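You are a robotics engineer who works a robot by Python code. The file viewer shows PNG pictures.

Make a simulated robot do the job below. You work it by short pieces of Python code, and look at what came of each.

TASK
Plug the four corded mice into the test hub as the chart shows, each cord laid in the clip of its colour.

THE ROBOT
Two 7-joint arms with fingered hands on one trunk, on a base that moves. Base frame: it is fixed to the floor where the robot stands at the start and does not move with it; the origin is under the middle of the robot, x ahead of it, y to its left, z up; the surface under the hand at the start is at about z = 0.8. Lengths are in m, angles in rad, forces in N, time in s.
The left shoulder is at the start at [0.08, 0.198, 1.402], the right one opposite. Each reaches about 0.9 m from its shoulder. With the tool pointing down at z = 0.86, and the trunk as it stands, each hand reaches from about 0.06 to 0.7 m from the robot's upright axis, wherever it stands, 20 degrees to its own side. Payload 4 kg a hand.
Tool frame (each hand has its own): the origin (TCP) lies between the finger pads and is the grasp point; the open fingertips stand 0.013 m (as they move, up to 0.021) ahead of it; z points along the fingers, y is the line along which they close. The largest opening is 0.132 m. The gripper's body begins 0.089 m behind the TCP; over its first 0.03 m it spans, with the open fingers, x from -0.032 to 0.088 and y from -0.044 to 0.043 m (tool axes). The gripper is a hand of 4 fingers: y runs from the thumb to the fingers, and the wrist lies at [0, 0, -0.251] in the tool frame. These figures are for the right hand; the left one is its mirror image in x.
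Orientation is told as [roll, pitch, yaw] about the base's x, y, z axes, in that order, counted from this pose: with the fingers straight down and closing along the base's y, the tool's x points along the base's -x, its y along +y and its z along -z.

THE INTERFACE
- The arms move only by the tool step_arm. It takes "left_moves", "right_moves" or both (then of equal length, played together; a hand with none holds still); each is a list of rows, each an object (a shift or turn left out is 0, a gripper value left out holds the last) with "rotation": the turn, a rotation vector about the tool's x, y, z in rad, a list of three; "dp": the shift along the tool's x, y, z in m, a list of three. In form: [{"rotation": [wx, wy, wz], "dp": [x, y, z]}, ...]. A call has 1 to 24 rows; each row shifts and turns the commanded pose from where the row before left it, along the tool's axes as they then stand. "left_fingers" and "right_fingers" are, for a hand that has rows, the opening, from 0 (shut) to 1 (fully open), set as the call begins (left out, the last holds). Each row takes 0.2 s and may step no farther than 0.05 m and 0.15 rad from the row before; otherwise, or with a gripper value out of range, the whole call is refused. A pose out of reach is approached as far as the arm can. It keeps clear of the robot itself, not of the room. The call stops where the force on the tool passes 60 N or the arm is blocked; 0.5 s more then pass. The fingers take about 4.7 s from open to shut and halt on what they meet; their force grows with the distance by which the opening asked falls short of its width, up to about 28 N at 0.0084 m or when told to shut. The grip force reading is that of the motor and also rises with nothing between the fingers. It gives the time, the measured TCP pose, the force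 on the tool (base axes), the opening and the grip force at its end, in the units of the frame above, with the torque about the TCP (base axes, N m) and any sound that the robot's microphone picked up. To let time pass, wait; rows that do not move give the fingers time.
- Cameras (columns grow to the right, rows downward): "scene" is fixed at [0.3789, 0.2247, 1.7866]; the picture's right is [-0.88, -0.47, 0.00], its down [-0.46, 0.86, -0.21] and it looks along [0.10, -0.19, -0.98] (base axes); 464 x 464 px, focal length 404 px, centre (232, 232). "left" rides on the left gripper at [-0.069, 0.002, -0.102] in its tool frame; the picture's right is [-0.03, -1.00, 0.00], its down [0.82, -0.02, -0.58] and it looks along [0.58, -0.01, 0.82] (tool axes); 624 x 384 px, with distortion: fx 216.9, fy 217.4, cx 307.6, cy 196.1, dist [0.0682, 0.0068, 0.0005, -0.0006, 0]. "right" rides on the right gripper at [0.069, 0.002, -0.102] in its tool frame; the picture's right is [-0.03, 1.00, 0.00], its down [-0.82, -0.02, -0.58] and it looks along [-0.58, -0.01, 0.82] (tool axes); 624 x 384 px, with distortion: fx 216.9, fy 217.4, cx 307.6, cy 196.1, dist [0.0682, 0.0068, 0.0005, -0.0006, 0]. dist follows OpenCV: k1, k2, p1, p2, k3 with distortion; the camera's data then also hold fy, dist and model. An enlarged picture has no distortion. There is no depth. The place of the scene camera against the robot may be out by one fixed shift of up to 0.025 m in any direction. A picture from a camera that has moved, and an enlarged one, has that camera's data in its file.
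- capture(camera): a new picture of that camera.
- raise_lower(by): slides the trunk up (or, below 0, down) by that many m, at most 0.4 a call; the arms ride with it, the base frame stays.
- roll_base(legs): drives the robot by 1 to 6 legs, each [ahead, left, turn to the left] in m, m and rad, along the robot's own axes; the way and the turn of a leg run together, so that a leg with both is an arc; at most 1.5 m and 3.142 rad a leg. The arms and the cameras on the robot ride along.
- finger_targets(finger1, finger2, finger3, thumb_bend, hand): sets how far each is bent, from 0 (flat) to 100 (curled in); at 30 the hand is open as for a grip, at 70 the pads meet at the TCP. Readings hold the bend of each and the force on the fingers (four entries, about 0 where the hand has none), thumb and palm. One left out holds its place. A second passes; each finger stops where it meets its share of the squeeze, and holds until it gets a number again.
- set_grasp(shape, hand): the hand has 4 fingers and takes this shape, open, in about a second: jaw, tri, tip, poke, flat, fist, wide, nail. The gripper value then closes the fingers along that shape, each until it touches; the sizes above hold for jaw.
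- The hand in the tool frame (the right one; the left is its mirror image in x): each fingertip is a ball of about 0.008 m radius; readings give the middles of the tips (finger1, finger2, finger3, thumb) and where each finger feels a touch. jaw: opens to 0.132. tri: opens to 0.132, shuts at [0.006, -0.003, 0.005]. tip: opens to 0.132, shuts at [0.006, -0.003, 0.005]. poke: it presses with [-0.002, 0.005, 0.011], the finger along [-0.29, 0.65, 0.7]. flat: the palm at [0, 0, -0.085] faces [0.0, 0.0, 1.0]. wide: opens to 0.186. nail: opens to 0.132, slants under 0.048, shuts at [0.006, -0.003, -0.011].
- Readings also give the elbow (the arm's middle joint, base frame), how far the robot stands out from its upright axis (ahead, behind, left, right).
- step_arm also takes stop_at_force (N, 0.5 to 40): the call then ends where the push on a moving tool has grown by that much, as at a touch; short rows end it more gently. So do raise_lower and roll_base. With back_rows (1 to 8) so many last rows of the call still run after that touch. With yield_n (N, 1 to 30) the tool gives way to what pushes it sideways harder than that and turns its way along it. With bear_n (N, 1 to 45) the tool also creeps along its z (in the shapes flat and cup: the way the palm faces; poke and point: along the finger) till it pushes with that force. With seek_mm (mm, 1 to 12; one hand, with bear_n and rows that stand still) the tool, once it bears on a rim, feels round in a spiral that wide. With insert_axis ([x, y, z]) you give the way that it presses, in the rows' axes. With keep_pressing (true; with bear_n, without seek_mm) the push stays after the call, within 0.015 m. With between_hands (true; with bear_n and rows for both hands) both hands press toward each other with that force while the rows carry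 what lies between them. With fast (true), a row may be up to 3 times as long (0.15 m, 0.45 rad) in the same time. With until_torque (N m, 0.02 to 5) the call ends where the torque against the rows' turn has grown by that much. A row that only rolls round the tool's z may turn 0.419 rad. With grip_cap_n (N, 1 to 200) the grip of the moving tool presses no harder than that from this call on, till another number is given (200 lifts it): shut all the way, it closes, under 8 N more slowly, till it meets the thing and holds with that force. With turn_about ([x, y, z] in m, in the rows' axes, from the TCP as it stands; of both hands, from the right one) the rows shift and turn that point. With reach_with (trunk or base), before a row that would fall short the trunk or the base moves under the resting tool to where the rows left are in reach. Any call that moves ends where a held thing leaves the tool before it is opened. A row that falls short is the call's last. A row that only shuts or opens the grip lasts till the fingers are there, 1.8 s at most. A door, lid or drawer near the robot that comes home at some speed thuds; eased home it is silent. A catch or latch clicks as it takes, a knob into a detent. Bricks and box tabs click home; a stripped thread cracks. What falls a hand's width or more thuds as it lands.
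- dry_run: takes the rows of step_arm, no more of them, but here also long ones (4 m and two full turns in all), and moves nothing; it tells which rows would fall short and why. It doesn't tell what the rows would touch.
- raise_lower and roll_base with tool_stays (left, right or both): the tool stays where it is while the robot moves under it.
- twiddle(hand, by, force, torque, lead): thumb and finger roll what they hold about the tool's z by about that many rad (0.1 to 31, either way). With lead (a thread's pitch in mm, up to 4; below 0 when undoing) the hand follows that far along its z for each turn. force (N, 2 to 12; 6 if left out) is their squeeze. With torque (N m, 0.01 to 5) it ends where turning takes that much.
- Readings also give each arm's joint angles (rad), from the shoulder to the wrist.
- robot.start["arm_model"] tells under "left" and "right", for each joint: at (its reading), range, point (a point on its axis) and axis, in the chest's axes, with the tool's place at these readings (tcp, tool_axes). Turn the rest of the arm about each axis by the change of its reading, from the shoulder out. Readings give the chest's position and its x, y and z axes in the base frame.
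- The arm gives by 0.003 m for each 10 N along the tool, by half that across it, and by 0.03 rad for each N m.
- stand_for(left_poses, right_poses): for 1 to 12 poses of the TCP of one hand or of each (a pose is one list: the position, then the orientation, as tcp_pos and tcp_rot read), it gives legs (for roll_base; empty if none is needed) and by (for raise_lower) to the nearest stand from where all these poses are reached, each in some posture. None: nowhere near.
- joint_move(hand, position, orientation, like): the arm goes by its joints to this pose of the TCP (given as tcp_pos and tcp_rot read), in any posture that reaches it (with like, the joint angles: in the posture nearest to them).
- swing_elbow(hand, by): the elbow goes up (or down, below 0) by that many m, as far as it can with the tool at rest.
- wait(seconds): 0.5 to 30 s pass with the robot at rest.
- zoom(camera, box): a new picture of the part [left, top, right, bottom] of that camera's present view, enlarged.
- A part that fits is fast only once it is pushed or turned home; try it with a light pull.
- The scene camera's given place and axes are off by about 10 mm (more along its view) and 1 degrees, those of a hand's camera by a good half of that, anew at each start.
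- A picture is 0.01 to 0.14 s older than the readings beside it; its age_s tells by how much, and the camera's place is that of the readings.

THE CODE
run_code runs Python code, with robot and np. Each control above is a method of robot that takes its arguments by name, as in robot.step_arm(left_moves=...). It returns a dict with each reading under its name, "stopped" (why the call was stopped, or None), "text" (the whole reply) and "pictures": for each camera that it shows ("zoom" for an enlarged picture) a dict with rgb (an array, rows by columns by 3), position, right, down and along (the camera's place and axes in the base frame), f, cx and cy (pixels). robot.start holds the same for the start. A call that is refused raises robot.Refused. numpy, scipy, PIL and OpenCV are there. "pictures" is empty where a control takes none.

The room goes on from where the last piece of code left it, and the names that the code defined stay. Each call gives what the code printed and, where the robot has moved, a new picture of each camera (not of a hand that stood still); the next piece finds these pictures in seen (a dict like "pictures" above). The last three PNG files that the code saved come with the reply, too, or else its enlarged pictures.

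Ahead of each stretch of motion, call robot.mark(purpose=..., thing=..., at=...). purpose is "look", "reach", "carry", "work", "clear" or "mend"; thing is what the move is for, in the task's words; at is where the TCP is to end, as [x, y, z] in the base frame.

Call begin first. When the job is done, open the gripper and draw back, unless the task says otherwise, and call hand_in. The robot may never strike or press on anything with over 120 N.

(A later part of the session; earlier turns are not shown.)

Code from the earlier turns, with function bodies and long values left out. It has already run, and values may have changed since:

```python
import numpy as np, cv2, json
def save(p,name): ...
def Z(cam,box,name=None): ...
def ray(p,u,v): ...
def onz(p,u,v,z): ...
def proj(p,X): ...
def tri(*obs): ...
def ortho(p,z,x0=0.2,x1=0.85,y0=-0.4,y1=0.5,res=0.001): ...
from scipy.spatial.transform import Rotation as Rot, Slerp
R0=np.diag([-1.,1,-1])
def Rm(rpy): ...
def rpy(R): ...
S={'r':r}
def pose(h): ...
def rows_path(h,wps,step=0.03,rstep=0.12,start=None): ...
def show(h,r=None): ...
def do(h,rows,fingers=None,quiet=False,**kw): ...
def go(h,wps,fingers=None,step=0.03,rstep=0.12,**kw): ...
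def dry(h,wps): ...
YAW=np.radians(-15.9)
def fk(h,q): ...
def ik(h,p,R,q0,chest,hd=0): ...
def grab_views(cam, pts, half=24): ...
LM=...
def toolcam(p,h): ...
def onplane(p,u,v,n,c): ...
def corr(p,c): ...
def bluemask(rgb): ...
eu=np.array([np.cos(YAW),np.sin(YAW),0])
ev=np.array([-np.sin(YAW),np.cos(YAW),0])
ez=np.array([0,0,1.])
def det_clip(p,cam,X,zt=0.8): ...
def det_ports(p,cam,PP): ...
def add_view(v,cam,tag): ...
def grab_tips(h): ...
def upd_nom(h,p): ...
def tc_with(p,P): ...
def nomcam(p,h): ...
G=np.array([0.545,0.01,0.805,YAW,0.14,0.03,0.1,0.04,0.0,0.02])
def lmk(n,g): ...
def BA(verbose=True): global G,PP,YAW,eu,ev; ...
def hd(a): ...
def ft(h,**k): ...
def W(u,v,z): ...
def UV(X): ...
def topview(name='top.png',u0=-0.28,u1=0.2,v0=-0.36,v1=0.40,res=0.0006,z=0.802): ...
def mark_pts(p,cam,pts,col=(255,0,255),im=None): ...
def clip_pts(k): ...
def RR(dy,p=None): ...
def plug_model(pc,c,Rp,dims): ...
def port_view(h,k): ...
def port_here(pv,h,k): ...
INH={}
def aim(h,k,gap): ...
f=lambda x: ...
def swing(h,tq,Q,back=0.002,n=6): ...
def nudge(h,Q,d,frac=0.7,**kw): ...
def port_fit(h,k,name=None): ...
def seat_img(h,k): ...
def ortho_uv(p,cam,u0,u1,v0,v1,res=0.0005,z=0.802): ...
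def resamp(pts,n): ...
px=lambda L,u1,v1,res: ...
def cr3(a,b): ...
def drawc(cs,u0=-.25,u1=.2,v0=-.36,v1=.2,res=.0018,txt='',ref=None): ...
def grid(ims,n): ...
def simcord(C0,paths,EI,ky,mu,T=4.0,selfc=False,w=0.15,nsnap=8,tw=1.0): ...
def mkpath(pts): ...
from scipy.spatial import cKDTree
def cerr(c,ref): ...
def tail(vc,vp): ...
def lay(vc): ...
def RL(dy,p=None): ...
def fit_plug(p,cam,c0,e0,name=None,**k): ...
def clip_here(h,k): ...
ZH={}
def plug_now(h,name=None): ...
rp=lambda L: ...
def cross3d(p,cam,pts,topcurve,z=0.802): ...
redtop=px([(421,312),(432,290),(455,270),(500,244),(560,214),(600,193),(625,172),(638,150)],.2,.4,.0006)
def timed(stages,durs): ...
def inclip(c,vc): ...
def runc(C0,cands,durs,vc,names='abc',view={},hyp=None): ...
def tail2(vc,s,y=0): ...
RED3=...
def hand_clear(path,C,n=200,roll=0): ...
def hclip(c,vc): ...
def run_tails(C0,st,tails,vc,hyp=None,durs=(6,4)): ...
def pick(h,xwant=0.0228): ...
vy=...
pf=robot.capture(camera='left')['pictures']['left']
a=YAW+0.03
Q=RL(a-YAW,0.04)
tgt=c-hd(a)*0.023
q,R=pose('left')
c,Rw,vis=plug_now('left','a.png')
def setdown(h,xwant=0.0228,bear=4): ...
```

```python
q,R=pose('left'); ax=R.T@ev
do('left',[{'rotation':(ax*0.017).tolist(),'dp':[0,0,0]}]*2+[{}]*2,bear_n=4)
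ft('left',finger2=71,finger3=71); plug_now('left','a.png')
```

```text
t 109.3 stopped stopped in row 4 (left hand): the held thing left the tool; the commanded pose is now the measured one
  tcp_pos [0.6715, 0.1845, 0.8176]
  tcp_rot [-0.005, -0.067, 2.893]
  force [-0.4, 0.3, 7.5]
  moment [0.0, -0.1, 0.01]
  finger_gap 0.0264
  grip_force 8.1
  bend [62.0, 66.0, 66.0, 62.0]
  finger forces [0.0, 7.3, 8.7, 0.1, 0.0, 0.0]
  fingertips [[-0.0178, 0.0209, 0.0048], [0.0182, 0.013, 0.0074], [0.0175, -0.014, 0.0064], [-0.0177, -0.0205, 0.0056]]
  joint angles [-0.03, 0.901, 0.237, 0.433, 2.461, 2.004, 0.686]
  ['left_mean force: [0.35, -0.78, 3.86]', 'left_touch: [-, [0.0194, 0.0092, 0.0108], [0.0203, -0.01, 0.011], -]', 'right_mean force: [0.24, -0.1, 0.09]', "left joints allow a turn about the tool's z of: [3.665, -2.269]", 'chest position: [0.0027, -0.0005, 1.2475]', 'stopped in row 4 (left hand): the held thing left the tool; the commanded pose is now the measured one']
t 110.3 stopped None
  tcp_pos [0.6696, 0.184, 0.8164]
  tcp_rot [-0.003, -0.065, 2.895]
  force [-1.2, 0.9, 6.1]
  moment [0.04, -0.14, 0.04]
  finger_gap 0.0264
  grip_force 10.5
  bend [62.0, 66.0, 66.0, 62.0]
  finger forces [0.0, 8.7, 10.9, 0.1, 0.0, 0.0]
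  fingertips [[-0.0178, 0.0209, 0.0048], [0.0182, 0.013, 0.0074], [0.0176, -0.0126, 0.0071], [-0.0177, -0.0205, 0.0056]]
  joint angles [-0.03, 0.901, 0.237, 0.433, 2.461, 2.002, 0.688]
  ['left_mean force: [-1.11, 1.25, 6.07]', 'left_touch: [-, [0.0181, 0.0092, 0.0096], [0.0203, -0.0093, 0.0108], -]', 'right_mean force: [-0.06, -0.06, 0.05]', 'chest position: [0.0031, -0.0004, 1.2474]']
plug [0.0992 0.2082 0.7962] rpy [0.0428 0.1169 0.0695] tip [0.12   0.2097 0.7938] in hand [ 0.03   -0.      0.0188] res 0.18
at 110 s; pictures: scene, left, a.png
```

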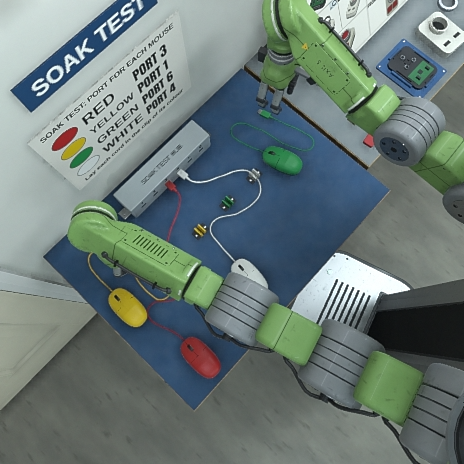

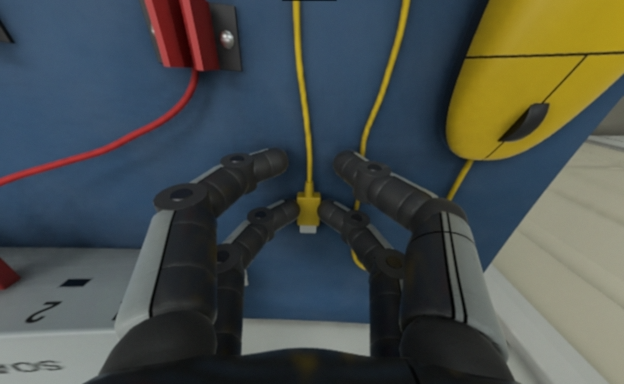

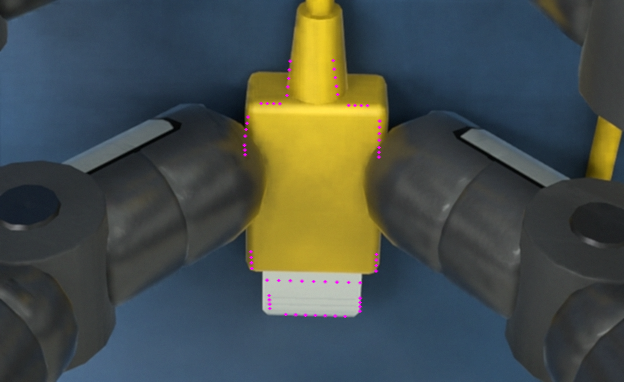

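```python
robot.mark(purpose='carry',thing='yellow mouse plug and cord, to the yellow clip',at=W(0.017,vy,0.816).tolist())
q,R=pose('left'); go('left',[(q+ez*0.006,None,0.002),(q+ez*0.016,None,0.005)])
INH['left']=(np.array([0.0218,0,0.0125]),np.diag([1.,-1,-1])@Rot.from_euler('y',-0.06).as_matrix())
plug_now('left'); plug_now('left','a.png')
```

```text
t 112.3 stopped None
  tcp_pos [0.6709, 0.1845, 0.8301]
  tcp_rot [-0.002, -0.073, 2.892]
  force [1.2, 0.8, 0.9]
  moment [0.03, 0.0, 0.01]
  finger_gap 0.0264
  grip_force 7.5
  bend [62.0, 66.0, 66.0, 62.0]
  finger forces [0.1, 7.0, 7.0, 0.1, 0.0, 0.0]
  fingertips [[-0.0178, 0.0209, 0.0048], [0.0174, 0.0139, 0.0071], [0.0176, -0.0126, 0.0071], [-0.0177, -0.0205, 0.0056]]
  joint angles [-0.03, 0.88, 0.291, 0.436, 2.429, 2.061, 0.654]
  ['left_touch: [-, [0.0183, 0.0075, 0.009], [0.0187, -0.0074, 0.0087], -]', "left joints allow a turn about the tool's z of: [3.665, -2.269]", 'chest position: [0.0047, -0.0018, 1.2468]']
plug [0.0906 0.2068 0.8155] rpy [-0.0116  0.0212  0.034 ] tip [0.1116 0.2075 0.8151] in hand [0.0216 0.0003 0.0133] res 0.09
plug [0.0906 0.2068 0.8155] rpy [-0.0141  0.0202  0.0339] tip [0.1116 0.2075 0.8151] in hand [0.0216 0.0003 0.0134] res 0.12
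at 112 s; pictures: scene, left, a.png
```

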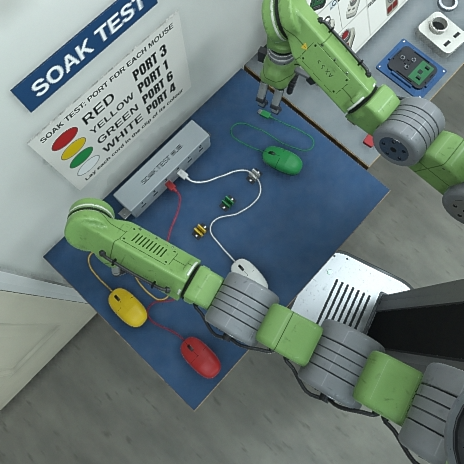

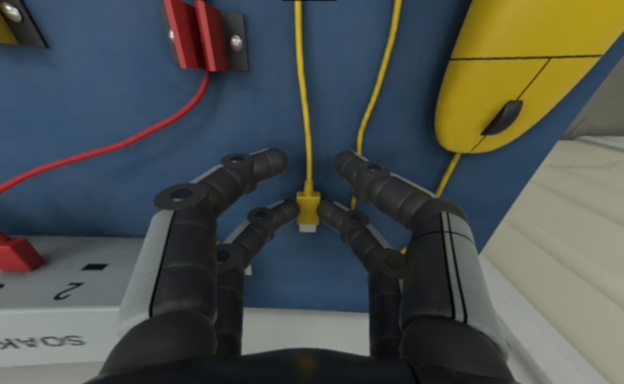

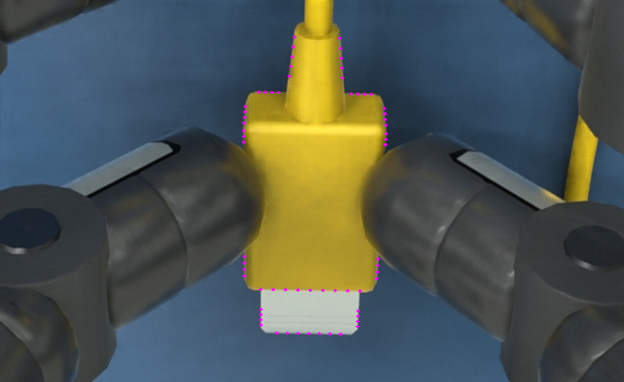

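```python
q,R=pose('left')
go('left',[(q+ez*0.022,None,0.008),(W(0.03,0.18,0.88),RL(-0.2,0.06),0.012),(W(-0.04,0.10,0.88),RL(-0.6,0.06),0.014),(W(-0.065,0.045,0.864),RL(-0.5,0.05),0.013)])
plug_now('left','a.png'); topview('b.png',v0=-0.1);
```

```text
t 117.7 stopped None
  tcp_pos [0.4961, 0.0662, 0.8642]
  tcp_rot [0.0, -0.044, 2.368]
  force [0.2, -0.5, 0.3]
  moment [0.0, 0.01, 0.01]
  finger_gap 0.0264
  grip_force 7.2
  bend [62.0, 66.0, 66.0, 62.0]
  finger forces [0.0, 7.0, 7.0, 0.1, 0.0, 0.1]
  fingertips [[-0.0178, 0.0209, 0.0048], [0.0181, 0.0132, 0.0064], [0.0176, -0.0126, 0.0071], [-0.0177, -0.0205, 0.0056]]
  joint angles [-0.318, -0.14, 1.279, 0.785, 2.079, 2.574, 0.065]
  ['left_touch: [-, [0.0193, 0.0076, 0.0093], [0.0187, -0.0077, 0.0091], -]', "left joints allow a turn about the tool's z of: [3.316, -3.142]", 'chest position: [0.0032, -0.0002, 1.2471]']
plug [-0.0455  0.0366  0.8492] rpy [-0.0176 -0.0206 -0.4947] tip [-0.0271  0.0266  0.8496] in hand [0.0219 0.0003 0.0137] res 0.1
at 118 s; pictures: scene, left, a.png, b.png
```

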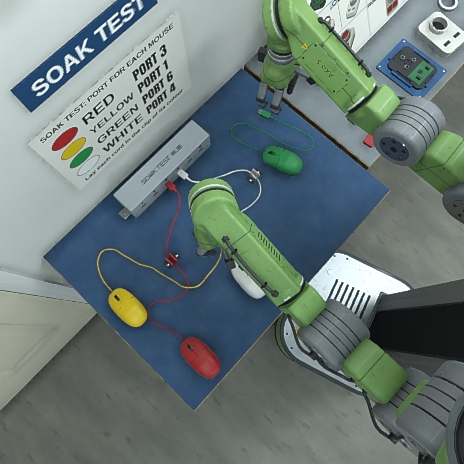

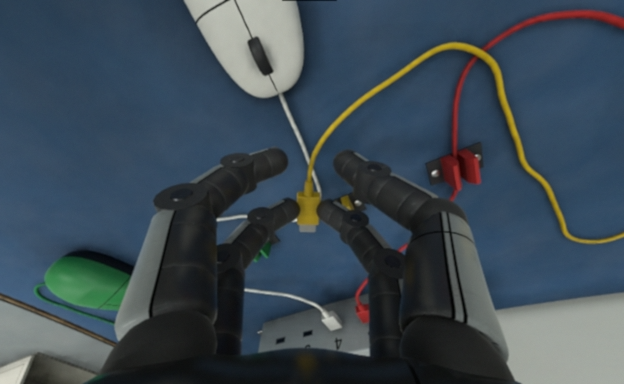

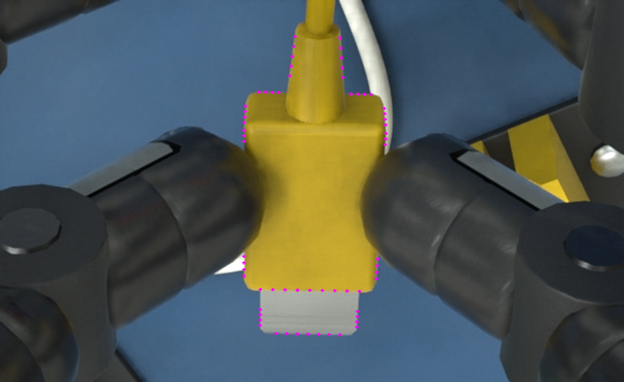

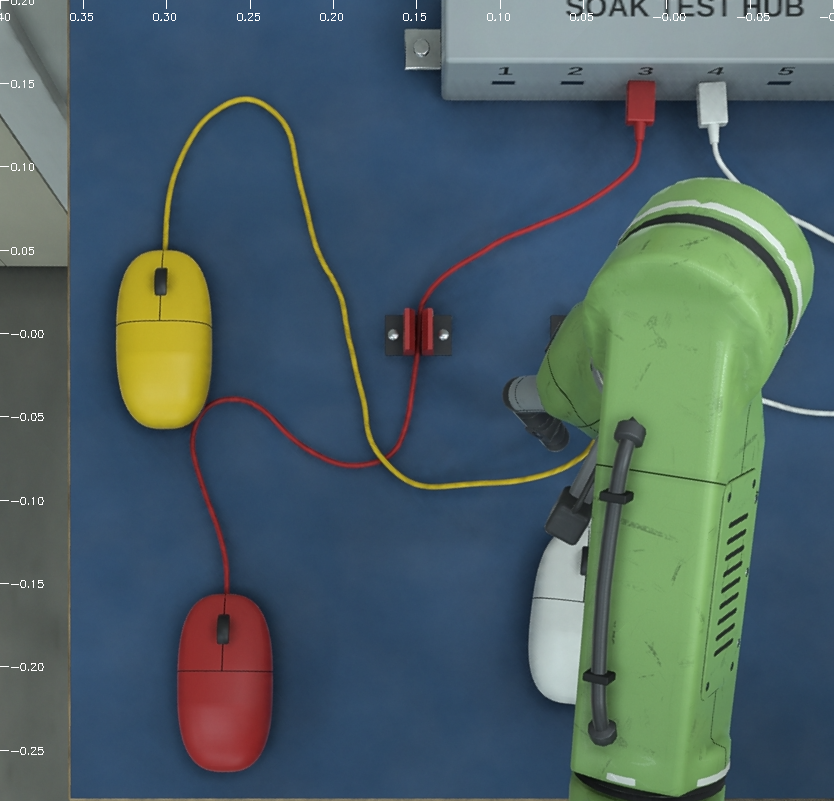

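```python
Z('left',[450,25,520,75],'c.png')
go('left',[(W(-0.05,0.042,0.852),RL(-0.15,0.03),0.01),(W(-0.022,vy,0.841),RL(0,0.015),0.008),(W(-0.022,vy,0.841),None)])
plug_now('left'); c,Rw,vis=plug_now('left','a.png')
cc,p=clip_here('left','cy'); d=cc-UV(c); print(d)
topview('b.png',v0=-0.1);
```

```text
t 119.5 stopped None
  tcp_pos [0.5383, 0.0586, 0.8422]
  tcp_rot [0.0, -0.017, 2.857]
  force [1.0, -0.5, 0.4]
  moment [-0.02, -0.01, 0.03]
  finger_gap 0.0264
  grip_force 6.7
  bend [62.0, 66.0, 66.0, 62.0]
  finger forces [0.0, 7.1, 7.1, 0.0, 0.0, 0.1]
  fingertips [[-0.0178, 0.0209, 0.0048], [0.0181, 0.0132, 0.0064], [0.0176, -0.0126, 0.0071], [-0.0177, -0.0205, 0.0056]]
  joint angles [-0.297, 0.099, 0.942, 0.873, 2.161, 2.498, 0.602]
  ['left_touch: [-, [0.019, 0.0083, 0.0084], [0.019, -0.0078, 0.0088], -]', "left joints allow a turn about the tool's z of: [3.84, -2.618]", 'chest position: [0.0036, -0.0003, 1.2472]']
plug [-0.0023  0.0474  0.8289] rpy [-0.0215 -0.0271 -0.0034] tip [0.0187 0.0474 0.8294] in hand [0.0214 0.0003 0.0131] res 0.21
plug [-0.0023  0.0474  0.8289] rpy [-0.0219 -0.0272 -0.0033] tip [0.0187 0.0474 0.8294] in hand [0.0214 0.0003 0.0131] res 0.21
screw [-0.0013  0.0643  0.8017] 45.0
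screw [-0.0013  0.0341  0.8017] 45.0
[ 0.001   0.0018 -0.0272]
at 120 s; pictures: scene, left, c.png, a.png, b.png
```

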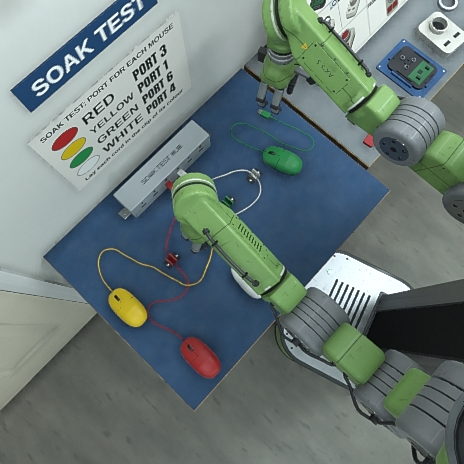

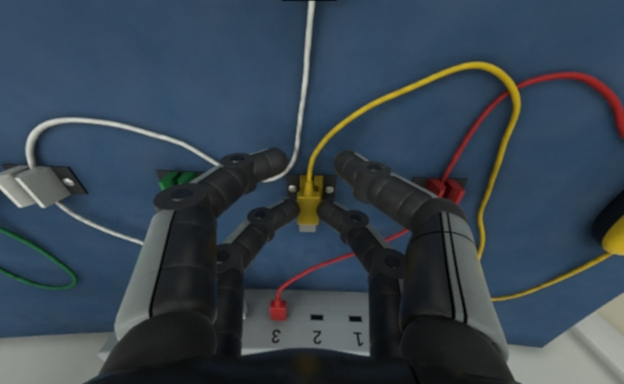

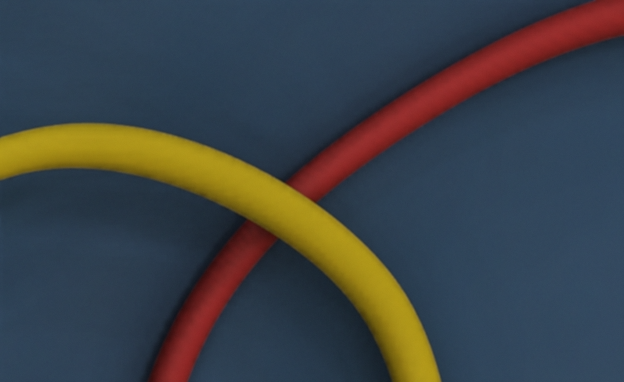

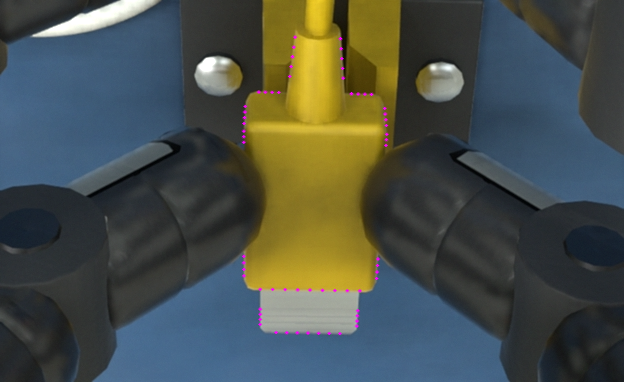

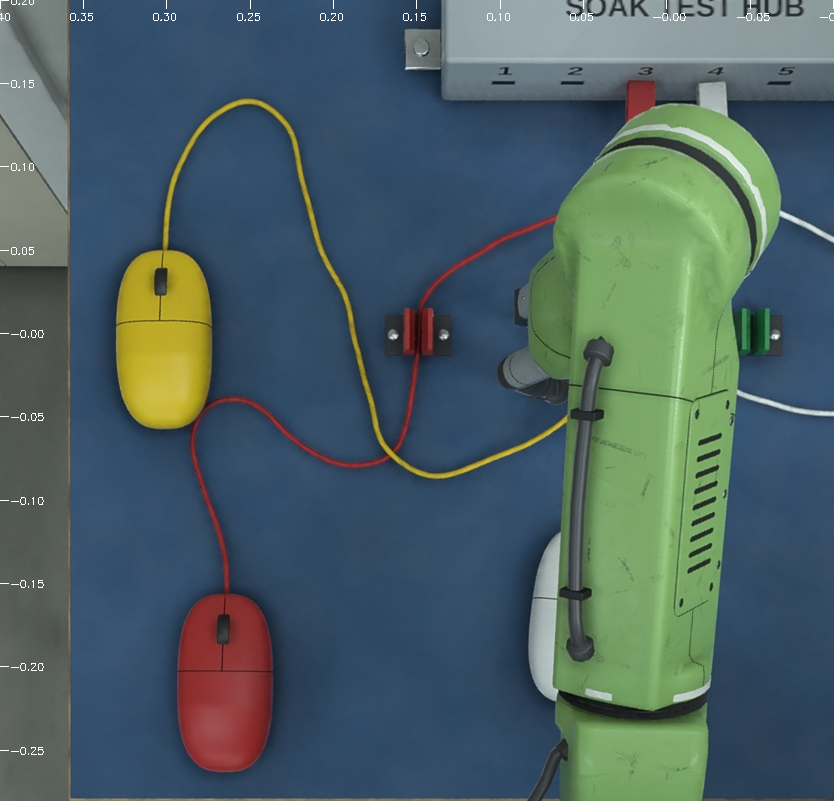

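```python
q,R=pose('left'); t1=q+eu*(d[0])+ev*d[1]*0.8-ez*0.005
robot.mark(purpose='work',thing='yellow mouse plug, seat it deeper in the fingers on the yellow clip',at=(t1-ez*0.006).tolist())
go('left',[(t1,None,0.003),(t1-ez*0.0098,None,0.0014)],stop_at_force=13)
INH['left']=(np.array([0.0214,0,0.0085]),INH['left'][1])
plug_now('left'); c,Rw,vis=plug_now('left'); cc,p=clip_here('left','cy')
save(cv2.resize(vis,None,fx=2,fy=2,interpolation=cv2.INTER_CUBIC),'a.png')
```

```text
t 121.6 stopped None
  tcp_pos [0.5381, 0.0591, 0.8324]
  tcp_rot [0.001, -0.005, 2.865]
  force [-2.3, 1.0, 12.1]
  moment [-0.04, -0.21, 0.0]
  finger_gap 0.0264
  grip_force 11.0
  bend [62.0, 66.0, 66.0, 62.0]
  finger forces [0.0, 10.6, 10.9, 0.0, 0.0, 0.0]
  fingertips [[-0.0178, 0.0209, 0.0048], [0.0181, 0.0132, 0.0064], [0.0176, -0.0126, 0.0071], [-0.0177, -0.0205, 0.0056]]
  joint angles [-0.293, 0.105, 0.897, 0.901, 2.196, 2.452, 0.641]
  ['left_touch: [-, [0.0185, 0.0086, 0.0069], [0.0184, -0.0086, 0.0074], -]', "left joints allow a turn about the tool's z of: [3.84, -2.618]", 'chest position: [0.0011, -0.0015, 1.2482]']
plug [0.0002 0.0499 0.8225] rpy [-0.0941 -0.3552 -0.0209] tip [0.0199 0.0495 0.8298] in hand [0.0228 0.0003 0.0117] res 0.22
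plug [0.0019 0.0499 0.8183] rpy [-0.0388 -0.6048  0.002 ] tip [0.0192 0.0499 0.8302] in hand [0.0246 0.0003 0.0159] res 0.27
screw [-0.0002  0.0652  0.8017] 45.0
screw [-0.0003  0.0349  0.8017] 45.0
at 122 s; pictures: scene, left, a.png
```

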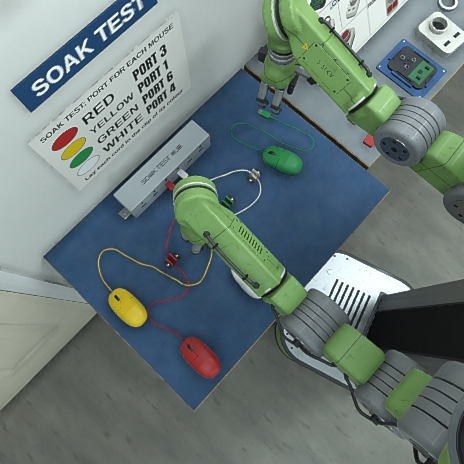

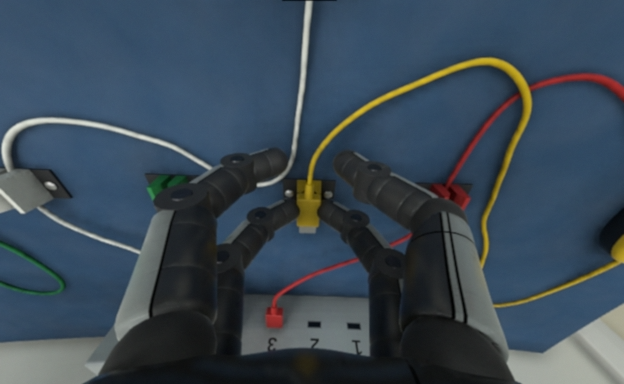

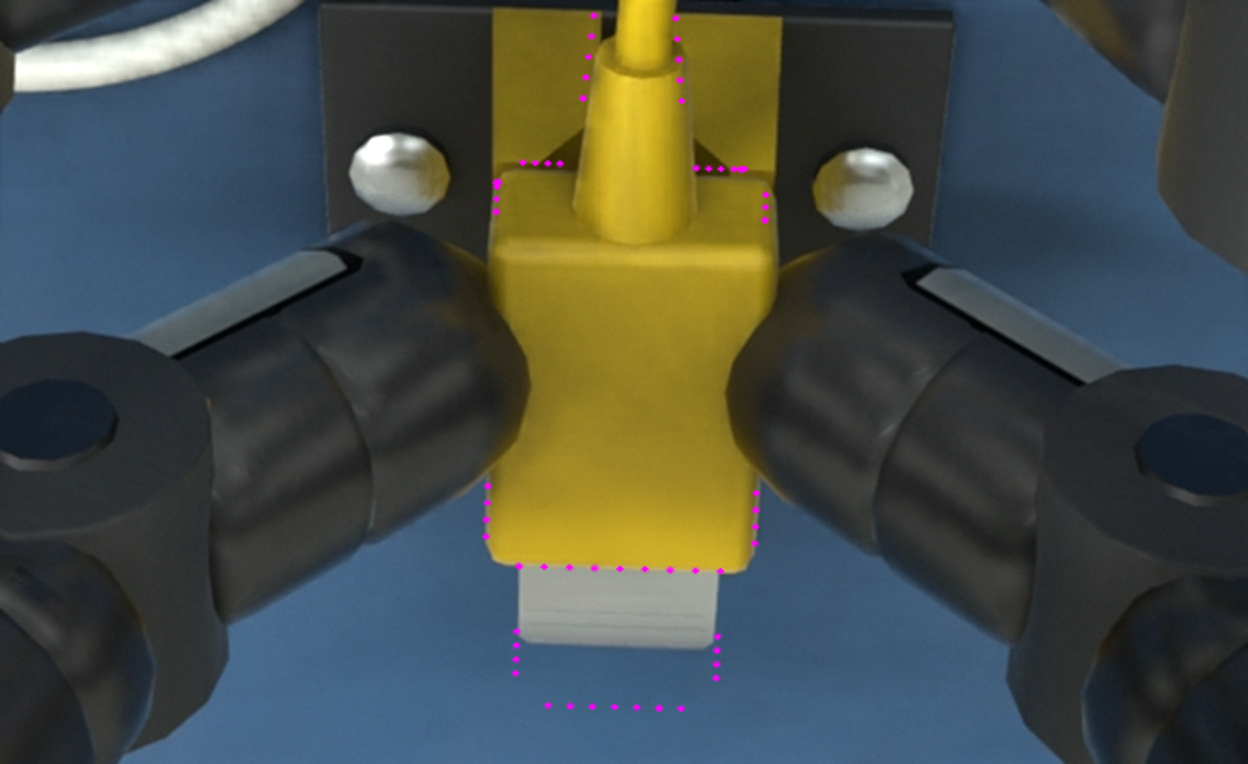

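```python
q,R=pose('left')
go('left',[(q-ez*0.0036,None,0.0012),(q-ez*0.0036,None)],stop_at_force=8)
INH['left']=(np.array([0.0214,0,0.0085]),np.diag([1.,-1,-1])); ZH['left']=0.0085
c,Rw,vis=plug_now('left')
save(cv2.resize(np.clip(S['pp']['rgb']*1.4,0,255).astype(np.uint8),None,fx=2,fy=2,interpolation=cv2.INTER_CUBIC),'a.png'); pressY=S['pp']
```

```text
t 122.6 stopped None
  tcp_pos [0.5388, 0.0589, 0.8287]
  tcp_rot [0.001, -0.005, 2.865]
  force [-0.5, 0.1, 11.8]
  moment [-0.03, -0.19, -0.04]
  finger_gap 0.0264
  grip_force 10.9
  bend [62.0, 66.0, 66.0, 62.0]
  finger forces [0.0, 10.9, 10.8, 0.0, 0.0, 0.0]
  fingertips [[-0.0178, 0.0209, 0.0048], [0.0189, 0.0129, 0.0059], [0.0176, -0.0126, 0.0071], [-0.0177, -0.0205, 0.0056]]
  joint angles [-0.291, 0.108, 0.88, 0.906, 2.208, 2.435, 0.653]
  ['left_touch: [-, [0.0185, 0.0076, 0.0069], [0.0184, -0.0081, 0.0067], -]', "left joints allow a turn about the tool's z of: [3.84, -2.618]", 'chest position: [0.0012, -0.0016, 1.2481]']
plug [-0.0002  0.0505  0.8208] rpy [ 0.0177 -0.0191 -0.0025] tip [0.0208 0.0505 0.8212] in hand [0.0226 0.0003 0.0085] res 0.23
at 123 s; pictures: scene, left, a.png
```

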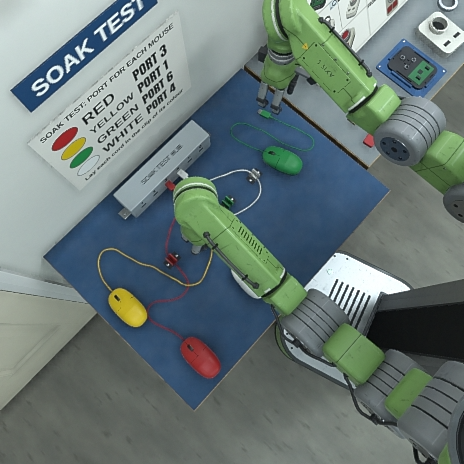

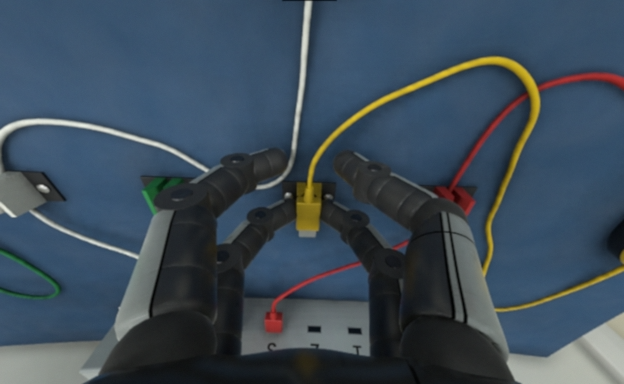

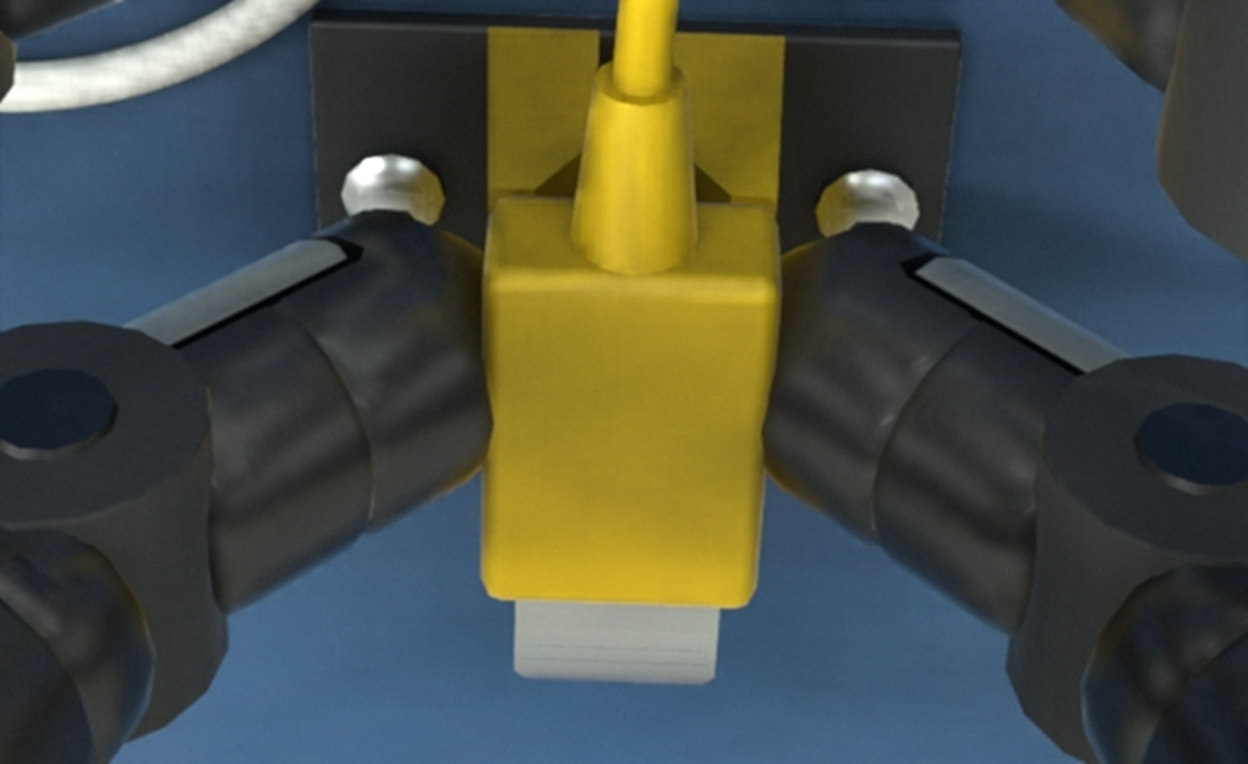

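```python
t=corr(nomcam(pressY,'left'),'left'); o,dd=ray(t,315,101); X=o+dd*(0.03*pressY['f']/237.6)/(dd@t['along']); print('plug centre z',X[2]-0.0203)
ZH['left']=X[2]-0.0203+0.0005
robot.mark(purpose='carry',thing='yellow cord, into the yellow clip',at=W(0.017,vy,0.816).tolist())
q,R=pose('left')
go('left',[(q+ez*0.010,None,0.005),(W(-0.008,vy-0.004,0.8385),RL(0.1,0.02),0.007),(W(0.017,vy,0.8365),RL(0.26,0.02),0.007),(W(0.017,vy,0.8365),None)])
plug_now('left'); c,Rw,vis=plug_now('left'); cc,p=clip_here('left','cy')
zz=Z('left',[230,110,390,250],'a.png')
```

```text
plug centre z 0.0062985901934792116
t 124.8 stopped None
  tcp_pos [0.5751, 0.0471, 0.8304]
  tcp_rot [-0.005, -0.029, 3.119]
  force [0.4, -0.6, -1.4]
  moment [-0.01, 0.02, 0.0]
  finger_gap 0.0264
  grip_force 8.5
  bend [62.0, 66.0, 66.0, 62.0]
  finger forces [0.0, 8.1, 8.1, 0.1, 0.1, 0.0]
  fingertips [[-0.0178, 0.0209, 0.0048], [0.0182, 0.0142, 0.0076], [0.0176, -0.0126, 0.0071], [-0.0177, -0.0205, 0.0056]]
  joint angles [-0.293, 0.335, 0.695, 0.82, 2.236, 2.398, 0.934]
  ['left_touch: [-, [0.0186, 0.008, 0.0069], [0.018, -0.0078, 0.0071], -]', "left joints allow a turn about the tool's z of: [4.189, -2.269]", 'chest position: [0.0047, -0.0019, 1.2477]']
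plug [0.0352 0.0541 0.822 ] rpy [-0.0086  0.0433  0.2479] tip [0.0556 0.0593 0.8211] in hand [0.0199 0.0002 0.0068] res 0.19
plug [0.0352 0.0541 0.822 ] rpy [-0.0099  0.0438  0.2481] tip [0.0555 0.0593 0.8211] in hand [0.0199 0.0002 0.0068] res 0.18
screw [-0.0021  0.061   0.8017] 11.5
screw [-0.0003  0.0356  0.8017] 44.8
at 125 s; pictures: scene, left, a.png
```

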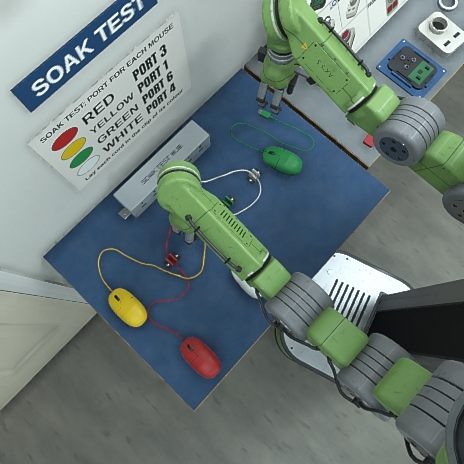

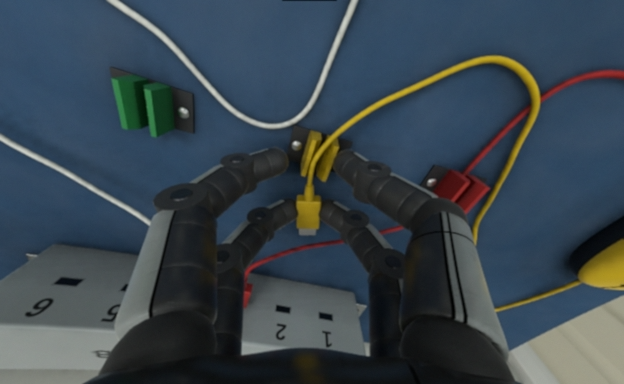

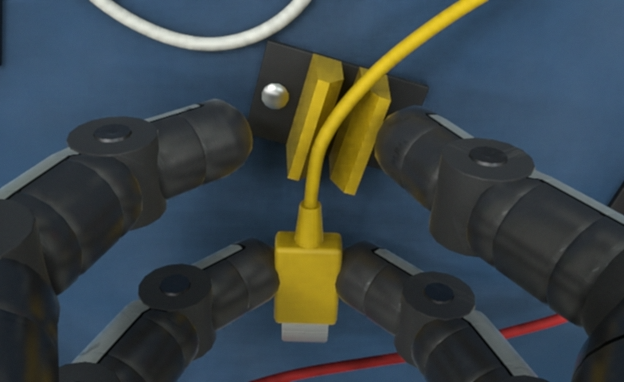

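```python
robot.mark(purpose='work',thing='yellow cord, into the yellow clip',at=W(0.017,vy+0.0015,0.817).tolist())
q,R=pose('left'); t1=q+ev*0.0018-ez*0.003+eu*0.0012
go('left',[(t1,None,0.002),(t1-ez*0.0105,None,0.0018)],stop_at_force=3)
c,Rw,vis=plug_now('left')
zz=Z('left',[256,110,386,190]); save(cv2.resize(np.clip(zz['rgb']*1.3,0,255).astype(np.uint8),None,fx=2,fy=2,interpolation=cv2.INTER_CUBIC),'a.png')
pl=robot.capture(camera='left')['pictures']['left']
```

```text
t 126.7 stopped None
  tcp_pos [0.5765, 0.0494, 0.8165]
  tcp_rot [-0.006, -0.03, 3.127]
  force [0.3, 0.4, 0.5]
  moment [0.01, 0.01, 0.03]
  finger_gap 0.0264
  grip_force 7.8
  bend [62.0, 66.0, 66.0, 62.0]
  finger forces [0.0, 8.0, 8.6, 0.0, 0.0, 0.0]
  fingertips [[-0.0178, 0.0209, 0.0048], [0.0182, 0.0142, 0.0076], [0.0176, -0.0126, 0.0071], [-0.0177, -0.0205, 0.0056]]
  joint angles [-0.29, 0.347, 0.649, 0.827, 2.269, 2.349, 0.97]
  ['left_touch: [-, [0.0178, 0.008, 0.0067], [0.0188, -0.0079, 0.0081], -]', "left joints allow a turn about the tool's z of: [4.189, -2.094]", 'chest position: [0.0044, -0.0018, 1.2478]']
plug [0.0354 0.0552 0.81  ] rpy [-0.0065  0.1354  0.2495] tip [0.0556 0.0603 0.8071] in hand [0.0198 0.0002 0.0068] res 0.19
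at 127 s; pictures: scene, left, a.png
```

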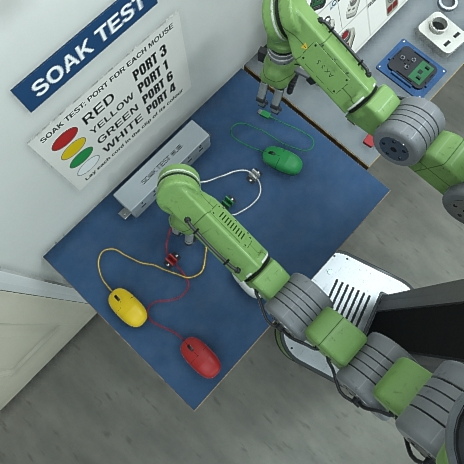

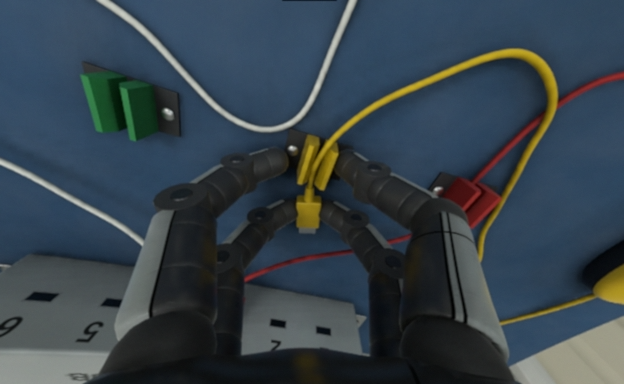

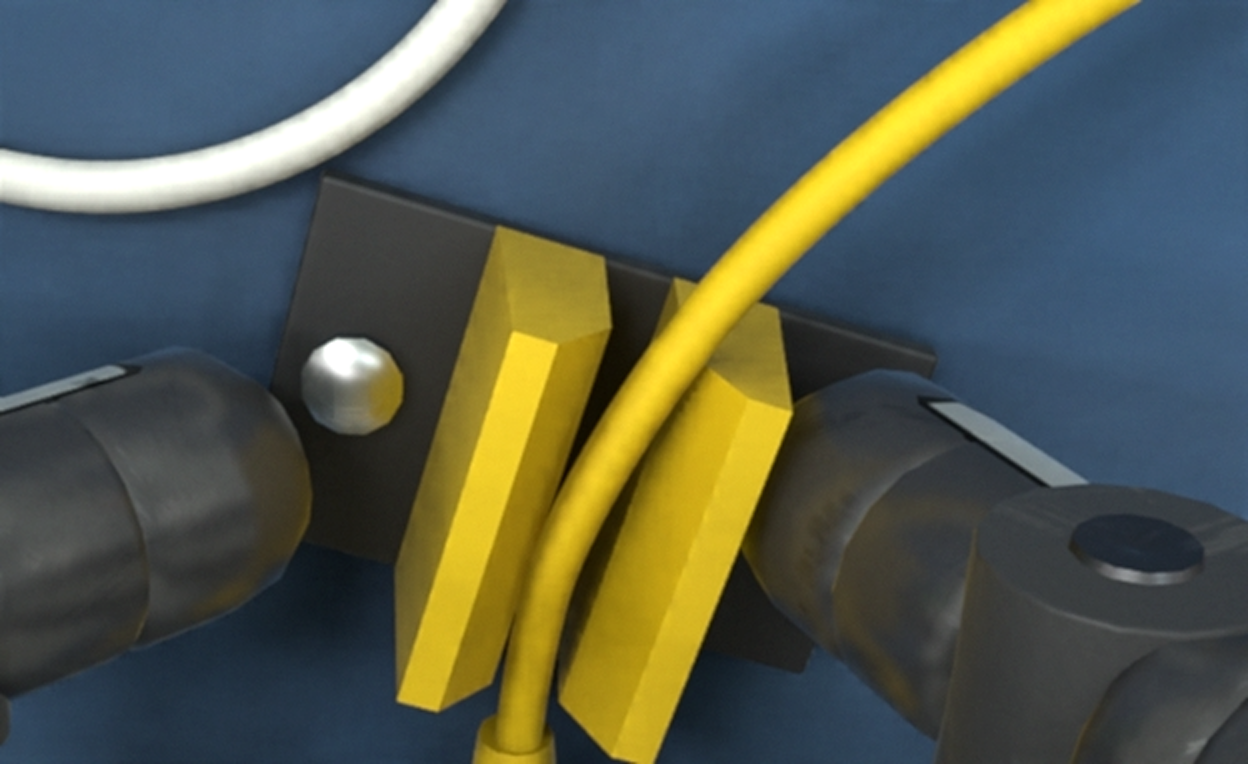

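```python
save(np.vstack([vis,np.clip(pressY['rgb']*1.4,0,255).astype(np.uint8)]),'a.png')
pc=corr(zz,'left'); ur=UV(onz(pc,303,129,0.8015))[0]; print(ur)
for nm,uv in [('wallR',(611,328)),('topRin',(556,345)),('topLin',(748,400)),('baseL',(675,278)),('baseR',(605,258)),('cord edge on V',(708,365))]: print(nm,UV(onplane(pc,uv[0]/2,uv[1]/2,eu,W(ur,0,0)@eu)))
tv=topview('b.png',v0=-0.1);
```

```text
-0.013135318362791177
wallR [-0.0131  0.047   0.8135]
topRin [-0.0131  0.0437  0.8186]
topLin [-0.0131  0.0547  0.8184]
baseL [-0.0131  0.0516  0.8014]
baseR [-0.0131  0.0471  0.8016]
cord edge on V [-0.0131  0.0527  0.8148]
at 127 s; pictures: a.png, b.png
```

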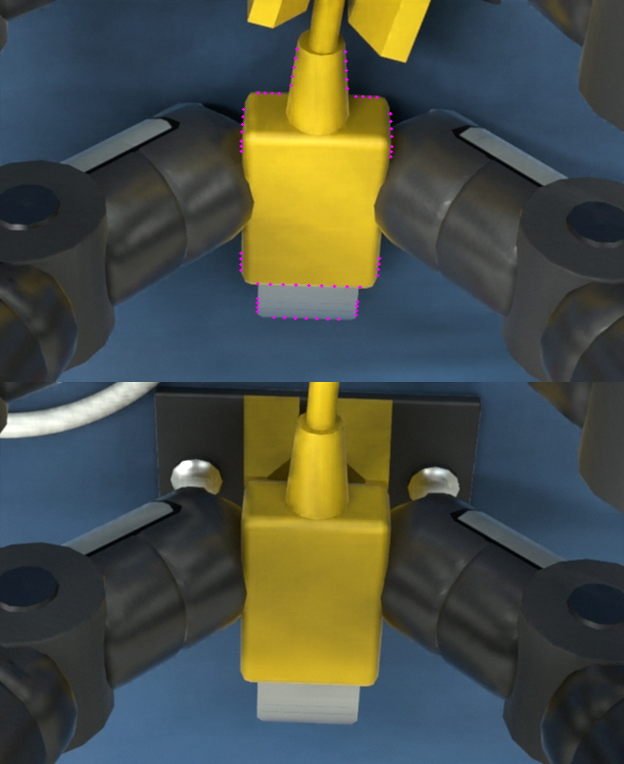

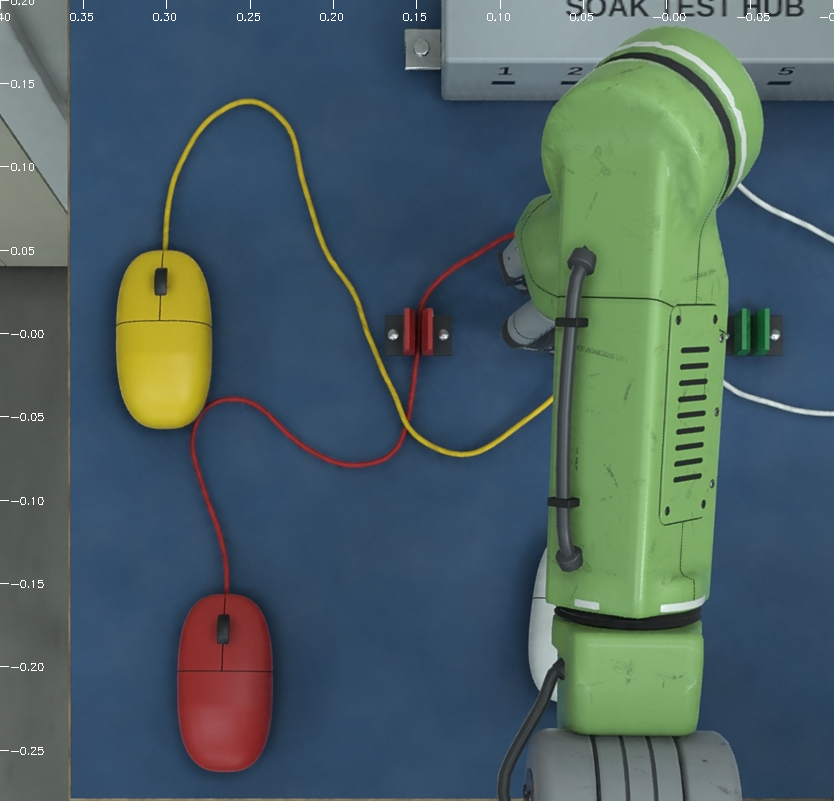

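```python
def RH_(h,yaw,pit,rol=0): return Rot.from_euler('ZYX',[YAW+yaw,pit,rol]).as_matrix()@(Rm([0,0,np.pi]) if h=='left' else R0)
def spheres(h):
    sp=[]
    for t in np.array(S['r'][h+'_fingertips']):
        s=np.sign(t[1]); sp+=[(*t,.008),(t[0]+.004,t[1]-s*.0013,t[2]+.0083,.001),(t[0]-.004,t[1]-s*.0013,t[2]+.0083,.001),(t[0],t[1]+s*.008,t[2]-.008,.008),(t[0],t[1]+s*.016,t[2]-.0165,.01)]
    sg=-1 if h=='left' else 1
    sp+=[(sg*.085,y,z,.003) for y in(-.015,.015) for z in(-.092,-.115)]
    c,Rp=INH[h]
    sp+=[(*(c+Rp@[x,y,0]),r) for y in(-.004,.004) for x,r in((.008,.004),(.019,.0022),(-.008,.004))]
    return np.array(sp)
def check(h,wps,C):
    sp=spheres(h); q,R=pose(h); T=cKDTree(C); c,Rp=INH[h]
    for w in wps:
        Q=R if w[1] is None else w[1]; sl=Slerp([0,1],Rot.from_matrix([R,Q])); m=[]
        for s in np.linspace(0,1,25):
            X=sp[:,:3]@sl(s).as_matrix().T+q+(w[0]-q)*s-np.r_[G[:2],.8]; X=np.c_[X@eu,X@ev,X[:,2]]; dd=T.query(X)[0]-sp[:,3]-.00175; m.append((dd.min(),(X[:,2]-sp[:,3]).min(),dd.argmin()))
        m=np.array(m); q,R=np.array(w[0]),Q
        print('RE',(UV(q+R@(c-Rp[:,0]*.022))-[0,0,.8]).round(4),'cord clr %.1f (%d) bench clr %.1f end %.1f'%(m[:,0].min()*1e3,m[m[:,0].argmin(),2],m[:,1].min()*1e3,m[-1,1]*1e3))
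print(cross3d(pl,'left',[(250,277),(270,267),(300,259),(330,253),(350,249),(400,240)],redtop))
h='left'
W1=[(W(.024,.0525,.8205),RH_(h,.25,-.2),.004),(W(.034,.054,.8225),RH_(h,.2,-.45),.004),(W(.044,.056,.826),RH_(h,.2,-.65),.004)]
W2=[(W(.056,.062,.835),RH_(h,.25,-.68,-.1),.004),(W(.070,.082,.844),RH_(h,.4,-.6,-.22),.005),(W(.088,.101,.841),RH_(h,.2,-.4,-.15),.005),(W(.092,.1,.838),RH_(h,0,-.1,0),.004)]
check(h,W1+W2,RED3)
dry(h,[w[:2] for w in W1+W2])
```

```text
[[0.0888 0.0282 0.8286 0.    ]
 [0.0789 0.0399 0.8251 0.0002]
 [0.0691 0.0592 0.8212 0.0001]
 [0.0602 0.0791 0.8179 0.0001]
 [0.0541 0.0924 0.8158 0.0001]
 [0.0374 0.1237 0.8131 0.0002]]
RE [0.0228 0.0523 0.0157] cord clr -0.1 (28) bench clr -1.1 end 1.6
RE [0.034  0.0541 0.0176] cord clr -3.7 (25) bench clr -0.5 end -0.5
RE [0.045  0.0563 0.0212] cord clr -2.1 (11) bench clr -0.5 end 0.8
RE [0.0572 0.0619 0.0302] cord clr -2.3 (5) bench clr 0.8 end 8.1
RE [0.071  0.0815 0.0392] cord clr -2.1 (16) bench clr 8.1 end 16.1
RE [0.0879 0.1004 0.0361] cord clr -2.2 (2) bench clr 16.1 end 16.2
RE [0.0904 0.1001 0.0334] cord clr 8.2 (0) bench clr 16.2 end 21.0
every row is in reach
left fingertips at the last pose, as now bent (base frame): [[0.639, 0.061, 0.831], [0.675, 0.058, 0.833], [0.683, 0.084, 0.833], [0.651, 0.101, 0.831]]
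at 127 s; pictures: scene
```

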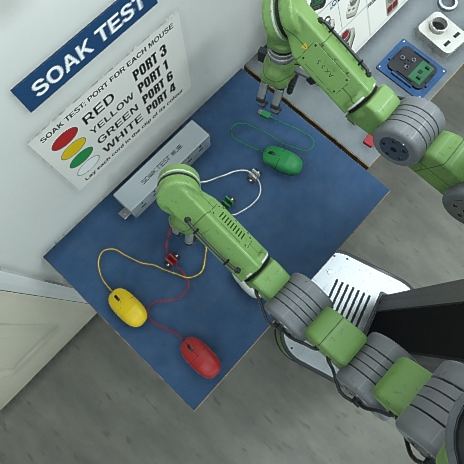

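```python
RED3=resamp([(.012,.148,.004),(.027,.14,.006),(.040,.121,.011),(.054,.092,.0155),(.060,.079,.018),(.069,.059,.0215),(.079,.04,.026),(.089,.028,.029),(.105,.02,.032)],80)[0]
print(UV(pose('left')[0]))
W1=[(W(.020,.052,.8225),RH_(h,.25,-.25),.004),(W(.025,.0525,.825),RH_(h,.22,-.45),.004),(W(.034,.054,.826),RH_(h,.2,-.6),.003),(W(.041,.0555,.8265),RH_(h,.2,-.66),.002)]
check(h,W1,RED3)
go('left',W1,rstep=0.06,stop_at_force=4)
c,Rw,vis=plug_now('left')
def clipzoom(h,k,name='a.png'):
    full=robot.capture(camera=h)['pictures'][h]; u,v=proj(corr(full,h),LM[k]+ez*0.008)[0]; u=np.clip(u,80,544); v=np.clip(v,50,334)
    zz=Z(h,[int(u-78),int(v-48),int(u+78),int(v+48)]); save(cv2.resize(np.clip(zz['rgb']*1.3,0,255).astype(np.uint8),None,fx=2,fy=2,interpolation=cv2.INTER_CUBIC),name); return zz
zz=clipzoom('left','cy')
```

```text
[0.0174 0.0511 0.8165]
RE [0.0191 0.0519 0.0177] cord clr 4.3 (28) bench clr -1.1 end 2.7
RE [0.025  0.0526 0.0201] cord clr 4.7 (28) bench clr 2.0 end 2.0
RE [0.0347 0.0542 0.0212] cord clr 5.7 (11) bench clr 1.3 end 1.3
RE [0.042  0.0558 0.0217] cord clr 2.5 (6) bench clr 1.2 end 1.2
t 130.6 stopped None
  tcp_pos [0.5994, 0.0472, 0.8263]
  tcp_rot [0.003, 0.653, 3.066]
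  force [-0.4, -1.0, -0.7]
  moment [0.0, -0.02, -0.02]
  finger_gap 0.0264
  grip_force 7.8
  bend [62.0, 66.0, 66.0, 62.0]
  finger forces [0.0, 8.1, 7.9, 0.0, 0.0, 0.1]
  fingertips [[-0.0178, 0.0209, 0.0048], [0.0182, 0.0142, 0.0076], [0.0176, -0.0126, 0.0071], [-0.0177, -0.0205, 0.0056]]
  joint angles [-0.361, -0.098, 0.579, 1.459, 2.508, 1.557, 1.386]
  ['left_touch: [-, [0.0176, 0.0078, 0.007], [0.0185, -0.0082, 0.0077], -]', "left joints allow a turn about the tool's z of: [4.538, -1.571]", 'chest position: [0.0034, -0.0009, 1.2497]']
plug [0.0623 0.0588 0.8333] rpy [-0.0039 -0.6279  0.1963] tip [0.079  0.0621 0.8457] in hand [0.0209 0.0002 0.0084] res 0.2
at 131 s; pictures: scene, left, a.png
```

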